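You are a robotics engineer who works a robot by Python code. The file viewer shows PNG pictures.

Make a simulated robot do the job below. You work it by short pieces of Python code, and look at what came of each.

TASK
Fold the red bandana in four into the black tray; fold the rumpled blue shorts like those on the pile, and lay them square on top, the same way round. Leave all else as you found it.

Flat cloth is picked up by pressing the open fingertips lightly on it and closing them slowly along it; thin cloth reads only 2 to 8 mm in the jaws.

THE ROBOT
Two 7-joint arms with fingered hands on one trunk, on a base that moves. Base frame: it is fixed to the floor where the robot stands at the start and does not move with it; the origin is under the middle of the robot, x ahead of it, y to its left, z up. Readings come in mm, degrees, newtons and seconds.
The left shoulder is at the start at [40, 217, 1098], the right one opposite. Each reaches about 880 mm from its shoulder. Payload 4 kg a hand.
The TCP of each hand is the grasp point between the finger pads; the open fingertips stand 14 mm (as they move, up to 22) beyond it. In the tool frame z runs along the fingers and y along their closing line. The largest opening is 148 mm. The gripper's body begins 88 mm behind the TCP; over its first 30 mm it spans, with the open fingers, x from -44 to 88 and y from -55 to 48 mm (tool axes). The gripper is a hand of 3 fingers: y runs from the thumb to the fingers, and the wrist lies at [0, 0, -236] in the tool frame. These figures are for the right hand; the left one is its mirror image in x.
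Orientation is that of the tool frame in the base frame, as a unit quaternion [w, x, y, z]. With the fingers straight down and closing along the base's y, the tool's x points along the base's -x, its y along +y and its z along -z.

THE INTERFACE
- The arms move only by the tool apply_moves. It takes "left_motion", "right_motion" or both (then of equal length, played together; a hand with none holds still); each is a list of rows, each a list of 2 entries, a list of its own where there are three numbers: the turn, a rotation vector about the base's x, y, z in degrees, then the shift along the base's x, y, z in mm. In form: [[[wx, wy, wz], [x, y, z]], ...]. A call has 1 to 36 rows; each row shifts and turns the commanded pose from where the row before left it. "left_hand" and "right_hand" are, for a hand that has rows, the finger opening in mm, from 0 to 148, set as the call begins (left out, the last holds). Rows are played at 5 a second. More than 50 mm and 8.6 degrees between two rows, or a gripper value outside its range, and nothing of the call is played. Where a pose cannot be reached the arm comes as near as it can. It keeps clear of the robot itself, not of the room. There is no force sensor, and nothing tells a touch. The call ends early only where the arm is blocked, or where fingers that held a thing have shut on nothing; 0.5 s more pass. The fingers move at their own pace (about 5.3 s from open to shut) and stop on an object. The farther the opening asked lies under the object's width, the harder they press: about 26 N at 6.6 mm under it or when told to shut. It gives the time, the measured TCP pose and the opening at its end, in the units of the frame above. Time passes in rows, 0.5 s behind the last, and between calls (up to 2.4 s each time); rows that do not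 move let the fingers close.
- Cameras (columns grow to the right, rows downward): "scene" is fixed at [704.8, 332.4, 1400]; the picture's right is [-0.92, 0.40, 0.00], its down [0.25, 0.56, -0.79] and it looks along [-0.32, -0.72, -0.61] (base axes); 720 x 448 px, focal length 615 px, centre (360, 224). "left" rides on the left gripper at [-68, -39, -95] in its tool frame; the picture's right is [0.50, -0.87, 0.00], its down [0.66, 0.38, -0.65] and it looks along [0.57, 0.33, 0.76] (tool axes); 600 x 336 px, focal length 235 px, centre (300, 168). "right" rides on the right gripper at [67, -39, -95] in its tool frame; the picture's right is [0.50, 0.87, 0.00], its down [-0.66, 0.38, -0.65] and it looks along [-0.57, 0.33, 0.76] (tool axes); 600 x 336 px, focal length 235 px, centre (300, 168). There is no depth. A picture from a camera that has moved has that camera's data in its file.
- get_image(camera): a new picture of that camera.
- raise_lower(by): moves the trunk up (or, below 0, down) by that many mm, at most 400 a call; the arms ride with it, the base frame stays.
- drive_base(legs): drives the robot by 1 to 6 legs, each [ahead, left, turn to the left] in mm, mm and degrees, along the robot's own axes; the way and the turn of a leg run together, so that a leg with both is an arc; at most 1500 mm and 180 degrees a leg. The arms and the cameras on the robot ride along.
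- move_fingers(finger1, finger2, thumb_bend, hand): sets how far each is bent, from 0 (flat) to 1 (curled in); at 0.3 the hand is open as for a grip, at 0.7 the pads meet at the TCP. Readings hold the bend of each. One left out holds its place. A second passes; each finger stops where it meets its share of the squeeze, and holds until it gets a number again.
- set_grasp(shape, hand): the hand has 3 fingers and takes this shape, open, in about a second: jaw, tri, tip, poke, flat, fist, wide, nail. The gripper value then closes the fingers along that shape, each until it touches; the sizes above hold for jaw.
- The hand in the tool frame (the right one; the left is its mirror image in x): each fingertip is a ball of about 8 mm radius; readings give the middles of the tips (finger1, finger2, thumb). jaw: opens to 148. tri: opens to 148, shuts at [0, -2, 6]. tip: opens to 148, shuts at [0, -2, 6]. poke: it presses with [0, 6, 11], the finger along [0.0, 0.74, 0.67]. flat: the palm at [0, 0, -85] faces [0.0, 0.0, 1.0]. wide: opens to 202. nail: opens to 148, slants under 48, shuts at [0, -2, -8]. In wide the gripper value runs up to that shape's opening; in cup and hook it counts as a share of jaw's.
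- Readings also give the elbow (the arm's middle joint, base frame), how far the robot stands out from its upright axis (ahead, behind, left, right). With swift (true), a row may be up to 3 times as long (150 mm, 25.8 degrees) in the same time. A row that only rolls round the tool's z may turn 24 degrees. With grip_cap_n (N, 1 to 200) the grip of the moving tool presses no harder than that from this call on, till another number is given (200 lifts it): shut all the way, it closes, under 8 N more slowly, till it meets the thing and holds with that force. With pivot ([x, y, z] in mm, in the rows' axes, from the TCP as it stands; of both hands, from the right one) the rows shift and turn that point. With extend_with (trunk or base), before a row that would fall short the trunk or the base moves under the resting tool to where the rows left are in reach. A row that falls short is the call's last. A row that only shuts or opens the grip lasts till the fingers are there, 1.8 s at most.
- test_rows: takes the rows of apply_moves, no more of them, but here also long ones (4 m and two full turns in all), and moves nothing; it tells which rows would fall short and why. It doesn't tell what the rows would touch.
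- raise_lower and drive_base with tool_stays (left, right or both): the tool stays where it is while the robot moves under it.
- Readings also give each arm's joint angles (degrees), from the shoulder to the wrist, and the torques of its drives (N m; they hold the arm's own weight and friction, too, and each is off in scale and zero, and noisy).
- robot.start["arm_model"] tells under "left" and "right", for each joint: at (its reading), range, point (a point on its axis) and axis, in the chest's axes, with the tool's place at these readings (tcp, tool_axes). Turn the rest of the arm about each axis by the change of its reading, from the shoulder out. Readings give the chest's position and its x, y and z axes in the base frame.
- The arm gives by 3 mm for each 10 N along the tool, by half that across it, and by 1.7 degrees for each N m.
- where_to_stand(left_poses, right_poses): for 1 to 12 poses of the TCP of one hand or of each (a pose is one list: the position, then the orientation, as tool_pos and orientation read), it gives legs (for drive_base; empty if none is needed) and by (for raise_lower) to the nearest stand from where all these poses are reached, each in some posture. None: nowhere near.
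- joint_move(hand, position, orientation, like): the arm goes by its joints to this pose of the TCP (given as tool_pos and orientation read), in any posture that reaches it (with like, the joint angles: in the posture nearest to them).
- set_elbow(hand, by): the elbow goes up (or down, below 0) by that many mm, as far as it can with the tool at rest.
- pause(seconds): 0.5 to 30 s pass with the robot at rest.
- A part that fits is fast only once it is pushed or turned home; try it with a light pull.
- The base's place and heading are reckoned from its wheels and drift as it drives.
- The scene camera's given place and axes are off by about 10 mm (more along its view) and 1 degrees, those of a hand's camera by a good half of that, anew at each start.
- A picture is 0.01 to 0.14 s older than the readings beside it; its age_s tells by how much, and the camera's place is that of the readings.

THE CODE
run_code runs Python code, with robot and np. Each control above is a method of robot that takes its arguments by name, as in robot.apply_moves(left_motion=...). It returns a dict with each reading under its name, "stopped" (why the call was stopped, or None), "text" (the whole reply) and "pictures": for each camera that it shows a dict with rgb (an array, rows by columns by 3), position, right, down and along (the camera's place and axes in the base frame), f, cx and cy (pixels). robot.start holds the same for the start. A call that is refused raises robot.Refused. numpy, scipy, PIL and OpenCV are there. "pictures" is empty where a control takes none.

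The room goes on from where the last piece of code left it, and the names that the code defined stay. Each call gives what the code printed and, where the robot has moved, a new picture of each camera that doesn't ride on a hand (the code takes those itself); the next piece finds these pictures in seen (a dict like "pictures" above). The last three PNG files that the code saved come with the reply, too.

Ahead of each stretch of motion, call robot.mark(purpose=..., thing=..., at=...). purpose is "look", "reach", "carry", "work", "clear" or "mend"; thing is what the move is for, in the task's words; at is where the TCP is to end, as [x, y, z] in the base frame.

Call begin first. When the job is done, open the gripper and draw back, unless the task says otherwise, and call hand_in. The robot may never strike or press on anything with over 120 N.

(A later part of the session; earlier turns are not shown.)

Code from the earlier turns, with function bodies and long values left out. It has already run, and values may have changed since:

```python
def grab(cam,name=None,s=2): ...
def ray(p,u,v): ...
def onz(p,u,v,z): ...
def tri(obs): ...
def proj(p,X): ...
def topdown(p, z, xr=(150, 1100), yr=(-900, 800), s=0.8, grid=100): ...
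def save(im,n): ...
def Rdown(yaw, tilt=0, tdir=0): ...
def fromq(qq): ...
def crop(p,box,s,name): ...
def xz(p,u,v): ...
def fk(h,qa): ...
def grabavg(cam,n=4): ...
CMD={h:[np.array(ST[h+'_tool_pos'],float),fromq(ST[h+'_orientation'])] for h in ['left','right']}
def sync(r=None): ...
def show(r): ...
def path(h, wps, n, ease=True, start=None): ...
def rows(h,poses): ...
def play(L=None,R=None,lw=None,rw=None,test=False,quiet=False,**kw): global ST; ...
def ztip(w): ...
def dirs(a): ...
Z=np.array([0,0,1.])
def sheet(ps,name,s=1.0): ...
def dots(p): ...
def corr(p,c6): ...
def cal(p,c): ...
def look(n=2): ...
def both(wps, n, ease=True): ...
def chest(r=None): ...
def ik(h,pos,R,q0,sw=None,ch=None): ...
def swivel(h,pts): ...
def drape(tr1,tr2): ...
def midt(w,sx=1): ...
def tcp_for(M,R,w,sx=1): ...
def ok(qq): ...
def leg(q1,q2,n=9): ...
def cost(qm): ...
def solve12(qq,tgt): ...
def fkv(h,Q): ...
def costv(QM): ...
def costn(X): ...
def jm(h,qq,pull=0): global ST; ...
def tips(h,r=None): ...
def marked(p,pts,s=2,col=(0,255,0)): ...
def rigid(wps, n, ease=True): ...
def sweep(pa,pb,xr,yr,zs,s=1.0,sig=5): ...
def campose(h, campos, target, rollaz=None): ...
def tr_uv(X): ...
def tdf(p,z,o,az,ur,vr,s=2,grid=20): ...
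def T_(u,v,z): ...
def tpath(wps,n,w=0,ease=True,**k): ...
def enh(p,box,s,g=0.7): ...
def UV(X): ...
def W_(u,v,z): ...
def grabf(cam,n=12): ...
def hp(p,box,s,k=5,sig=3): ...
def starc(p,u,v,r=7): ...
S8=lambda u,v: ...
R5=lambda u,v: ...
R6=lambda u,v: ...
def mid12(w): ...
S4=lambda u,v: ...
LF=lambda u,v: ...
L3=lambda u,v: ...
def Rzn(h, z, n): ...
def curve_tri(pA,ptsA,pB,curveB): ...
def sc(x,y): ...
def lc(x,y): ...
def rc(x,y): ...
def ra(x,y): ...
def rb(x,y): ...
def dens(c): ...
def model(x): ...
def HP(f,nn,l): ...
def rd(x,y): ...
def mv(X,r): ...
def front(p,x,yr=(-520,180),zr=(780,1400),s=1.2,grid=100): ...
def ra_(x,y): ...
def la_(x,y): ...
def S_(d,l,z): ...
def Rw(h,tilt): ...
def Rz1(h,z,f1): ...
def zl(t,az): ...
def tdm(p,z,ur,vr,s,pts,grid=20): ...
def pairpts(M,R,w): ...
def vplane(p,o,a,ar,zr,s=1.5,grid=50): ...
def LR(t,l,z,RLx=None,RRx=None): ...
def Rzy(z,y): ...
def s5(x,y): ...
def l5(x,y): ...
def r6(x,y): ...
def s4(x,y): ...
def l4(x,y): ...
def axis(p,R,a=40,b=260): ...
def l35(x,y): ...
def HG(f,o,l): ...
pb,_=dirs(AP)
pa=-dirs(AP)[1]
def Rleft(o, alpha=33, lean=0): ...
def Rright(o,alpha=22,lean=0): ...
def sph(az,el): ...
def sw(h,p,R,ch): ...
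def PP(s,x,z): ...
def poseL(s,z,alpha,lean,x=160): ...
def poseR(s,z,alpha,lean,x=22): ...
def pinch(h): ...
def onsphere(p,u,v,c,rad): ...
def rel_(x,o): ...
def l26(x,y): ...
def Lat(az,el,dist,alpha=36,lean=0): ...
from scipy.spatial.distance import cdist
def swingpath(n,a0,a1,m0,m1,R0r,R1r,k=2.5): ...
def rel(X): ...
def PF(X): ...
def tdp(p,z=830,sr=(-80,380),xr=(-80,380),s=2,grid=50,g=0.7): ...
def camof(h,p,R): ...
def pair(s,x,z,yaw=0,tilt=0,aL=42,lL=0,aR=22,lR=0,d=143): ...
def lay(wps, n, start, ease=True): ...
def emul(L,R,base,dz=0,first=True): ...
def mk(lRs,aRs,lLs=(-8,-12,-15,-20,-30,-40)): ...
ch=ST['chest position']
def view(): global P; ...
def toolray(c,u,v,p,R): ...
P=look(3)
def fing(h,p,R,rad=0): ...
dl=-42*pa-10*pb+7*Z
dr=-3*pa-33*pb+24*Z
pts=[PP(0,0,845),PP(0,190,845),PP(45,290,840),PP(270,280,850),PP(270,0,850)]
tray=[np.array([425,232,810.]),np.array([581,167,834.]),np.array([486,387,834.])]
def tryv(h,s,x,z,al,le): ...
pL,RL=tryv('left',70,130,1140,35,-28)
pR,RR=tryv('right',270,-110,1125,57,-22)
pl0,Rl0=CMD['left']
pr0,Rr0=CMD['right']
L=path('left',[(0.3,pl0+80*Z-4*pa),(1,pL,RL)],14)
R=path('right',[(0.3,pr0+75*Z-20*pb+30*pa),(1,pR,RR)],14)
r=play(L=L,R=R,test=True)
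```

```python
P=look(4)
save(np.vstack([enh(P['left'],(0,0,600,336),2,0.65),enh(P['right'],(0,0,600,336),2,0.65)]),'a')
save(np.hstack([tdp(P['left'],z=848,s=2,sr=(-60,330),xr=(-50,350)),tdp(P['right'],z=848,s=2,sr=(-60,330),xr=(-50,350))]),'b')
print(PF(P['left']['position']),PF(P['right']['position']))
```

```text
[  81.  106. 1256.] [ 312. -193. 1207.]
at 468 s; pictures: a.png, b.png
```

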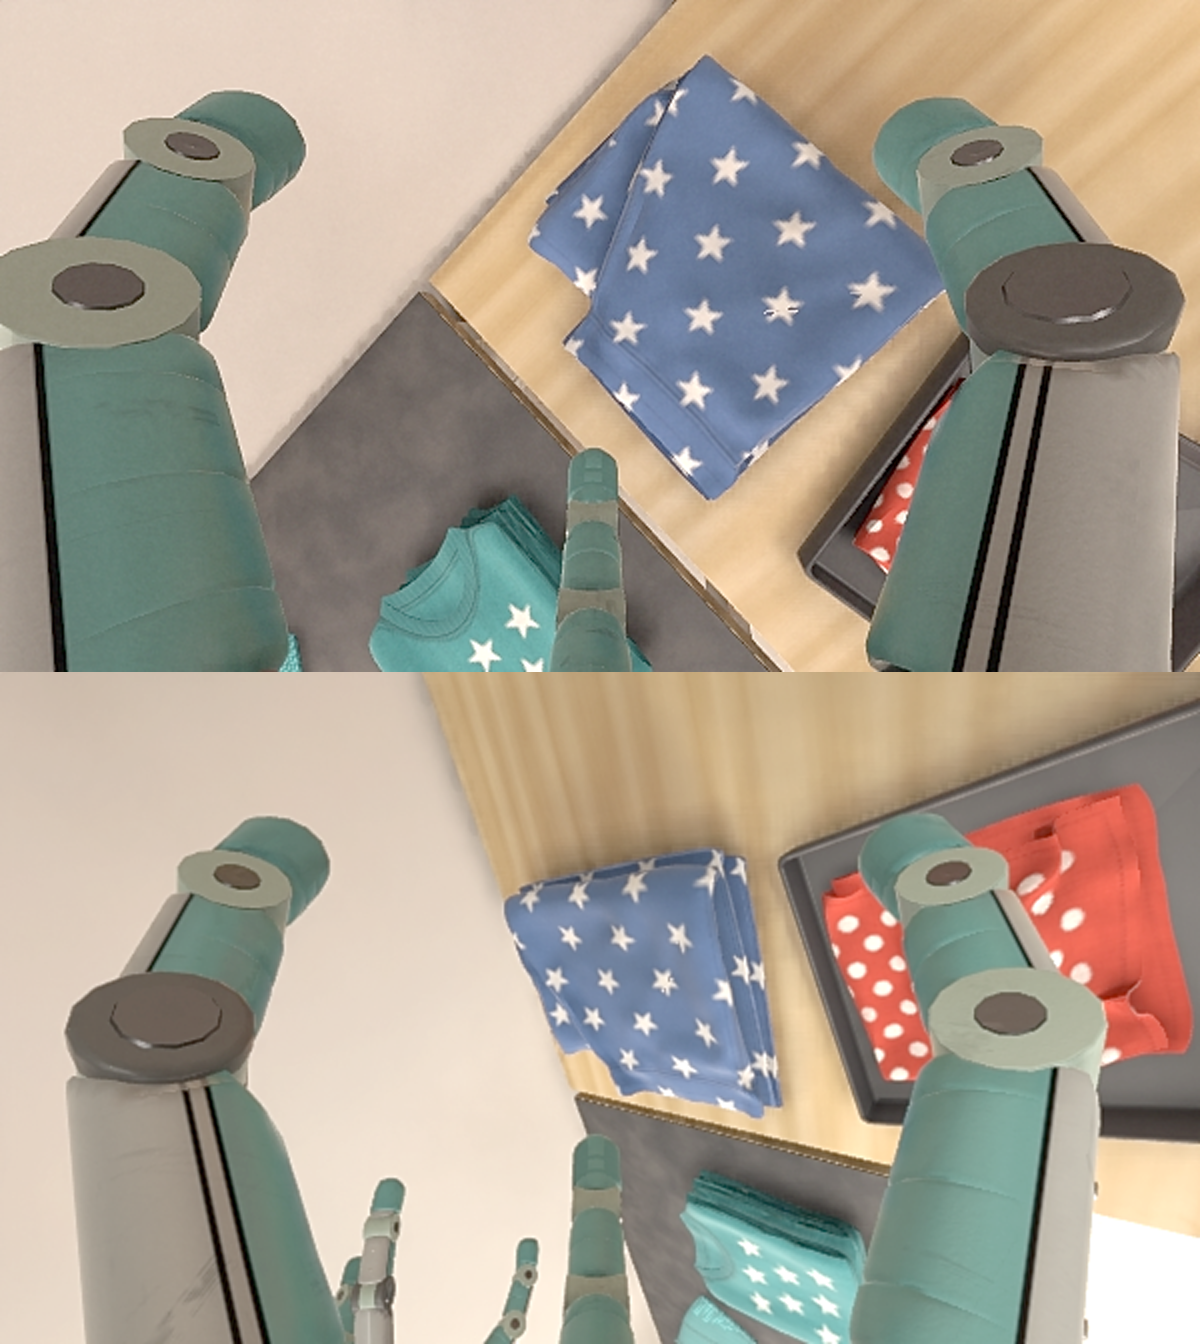

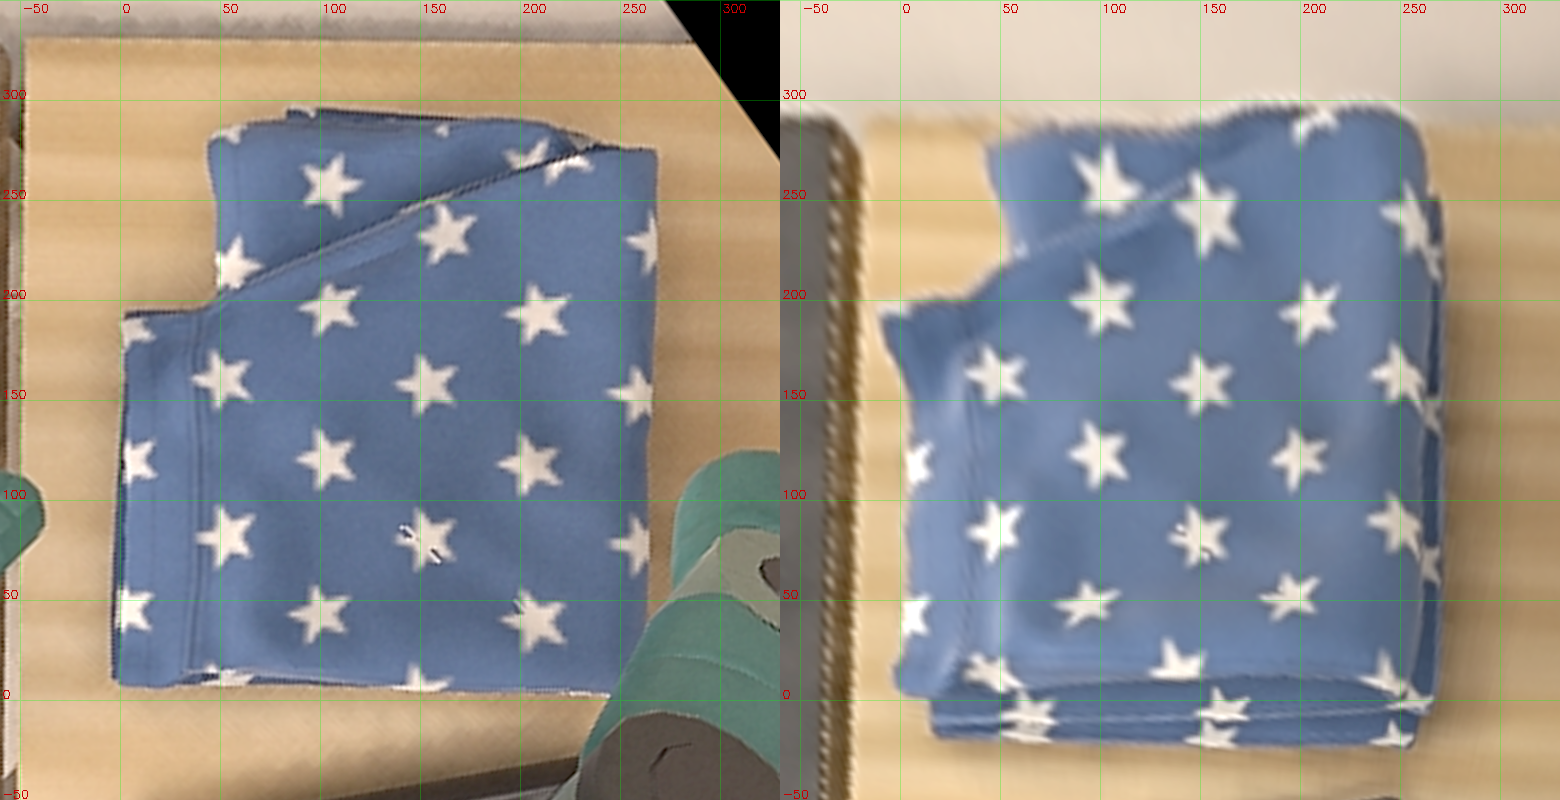

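```python
save(enh(P['right'],(380,0,600,240),5,0.65),'a')
save(enh(P['right'],(240,70,400,240),6,0.65),'b')
save(tdp(P['right'],z=808,s=2.4,sr=(-20,320),xr=(-360,-20),grid=50),'c')
```

```text
at 468 s; pictures: a.png, b.png, c.png
```

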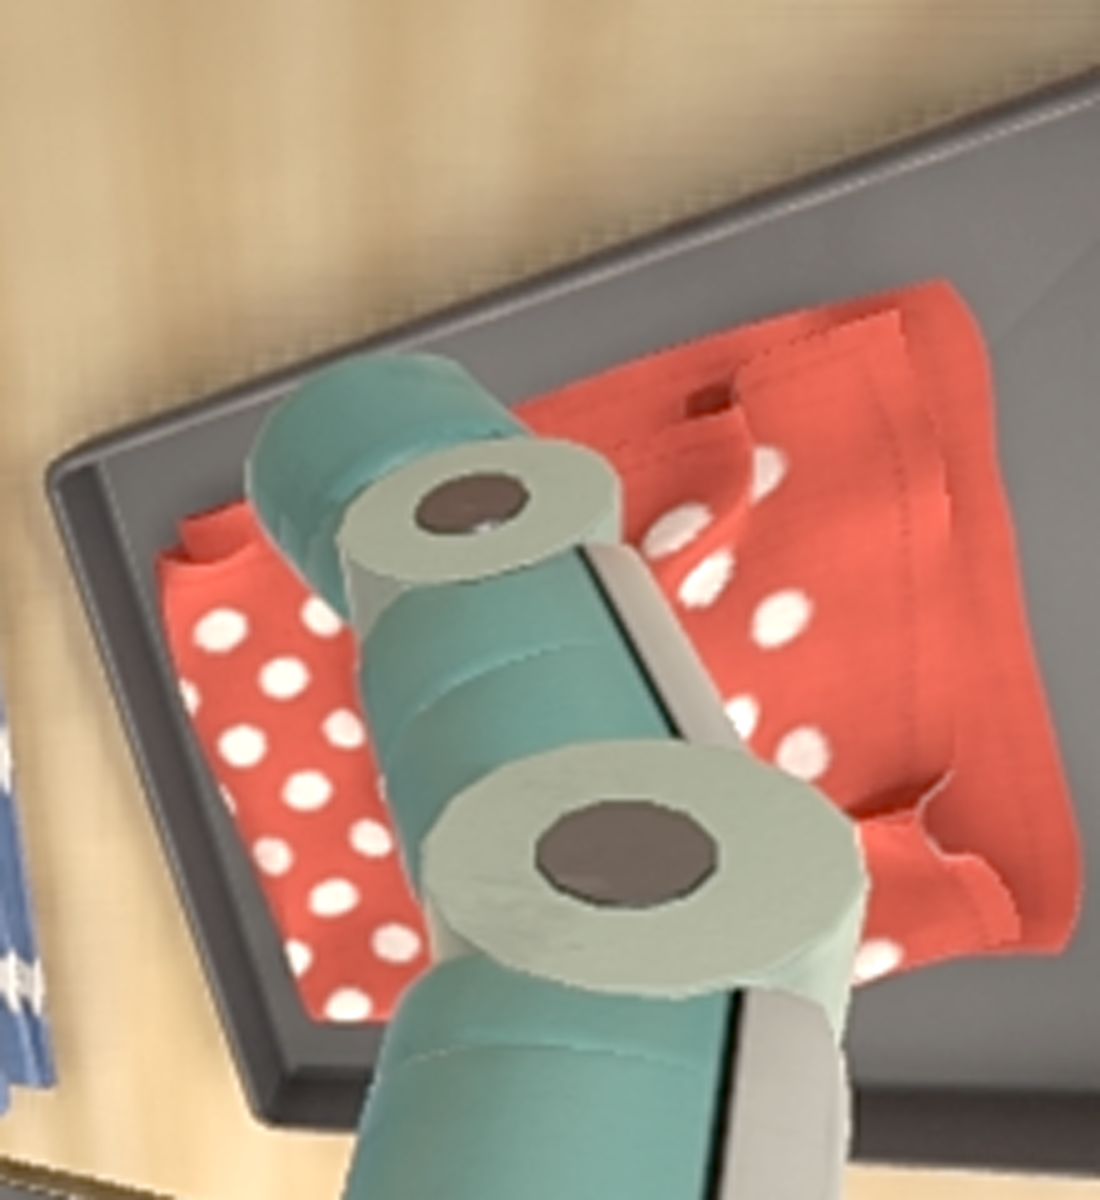

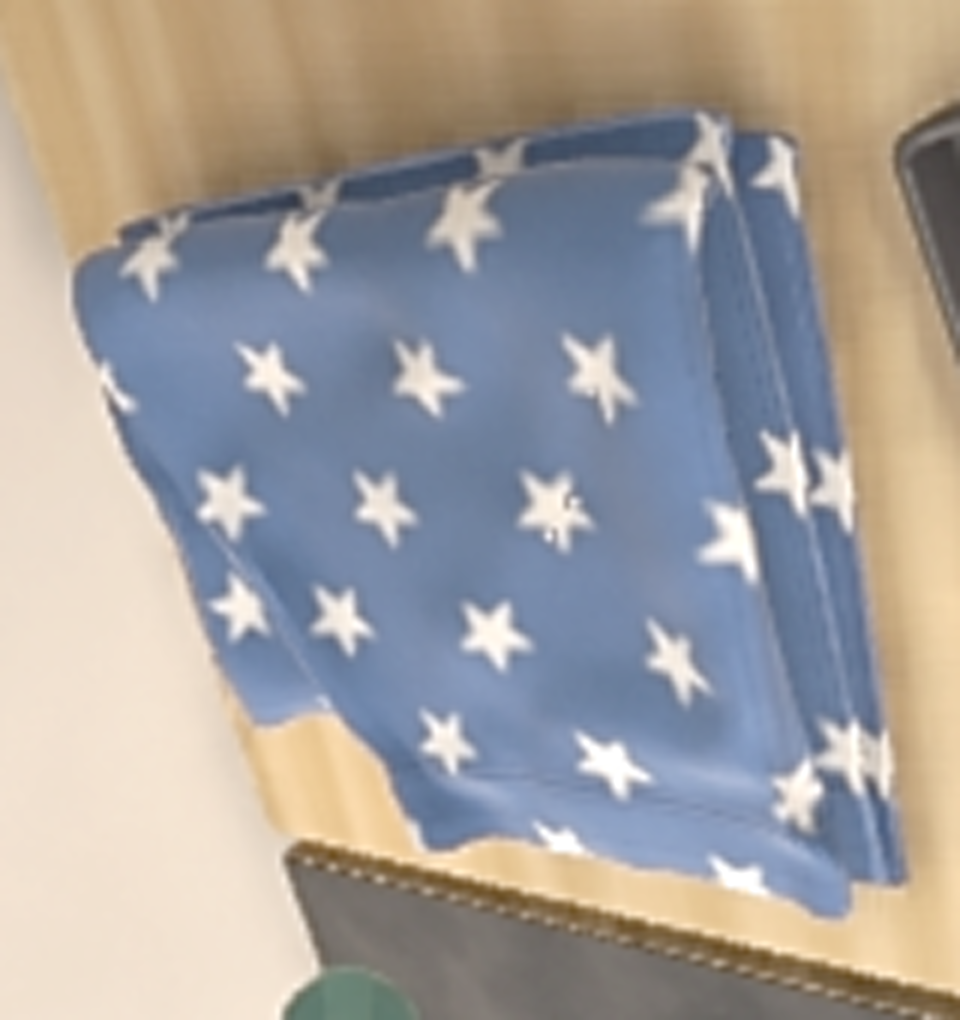

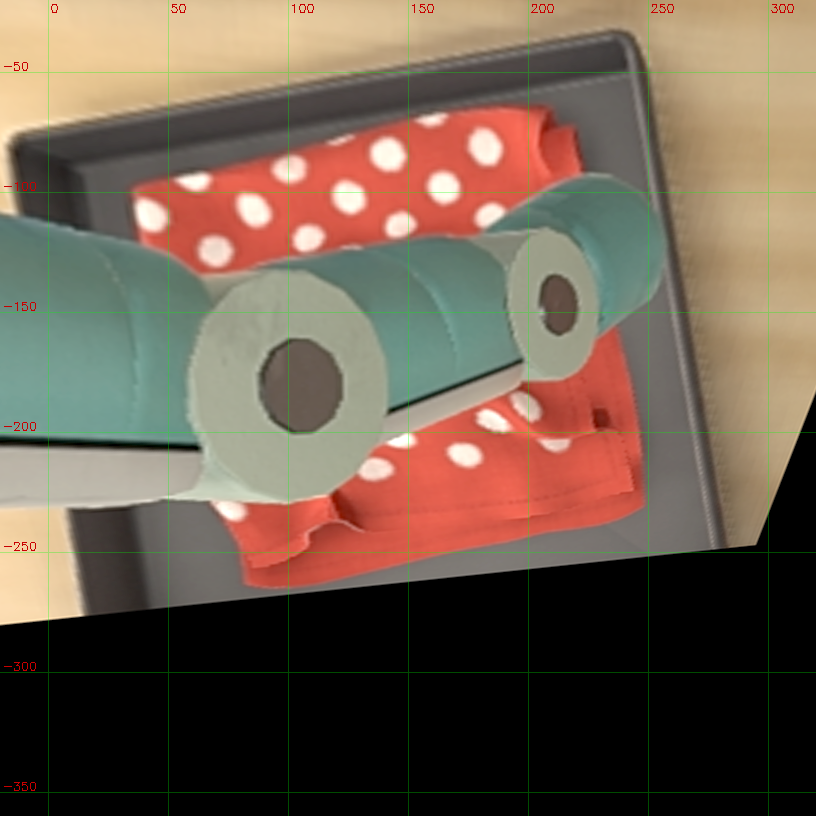

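Request:
hand_in()

```text
Handed in.
```

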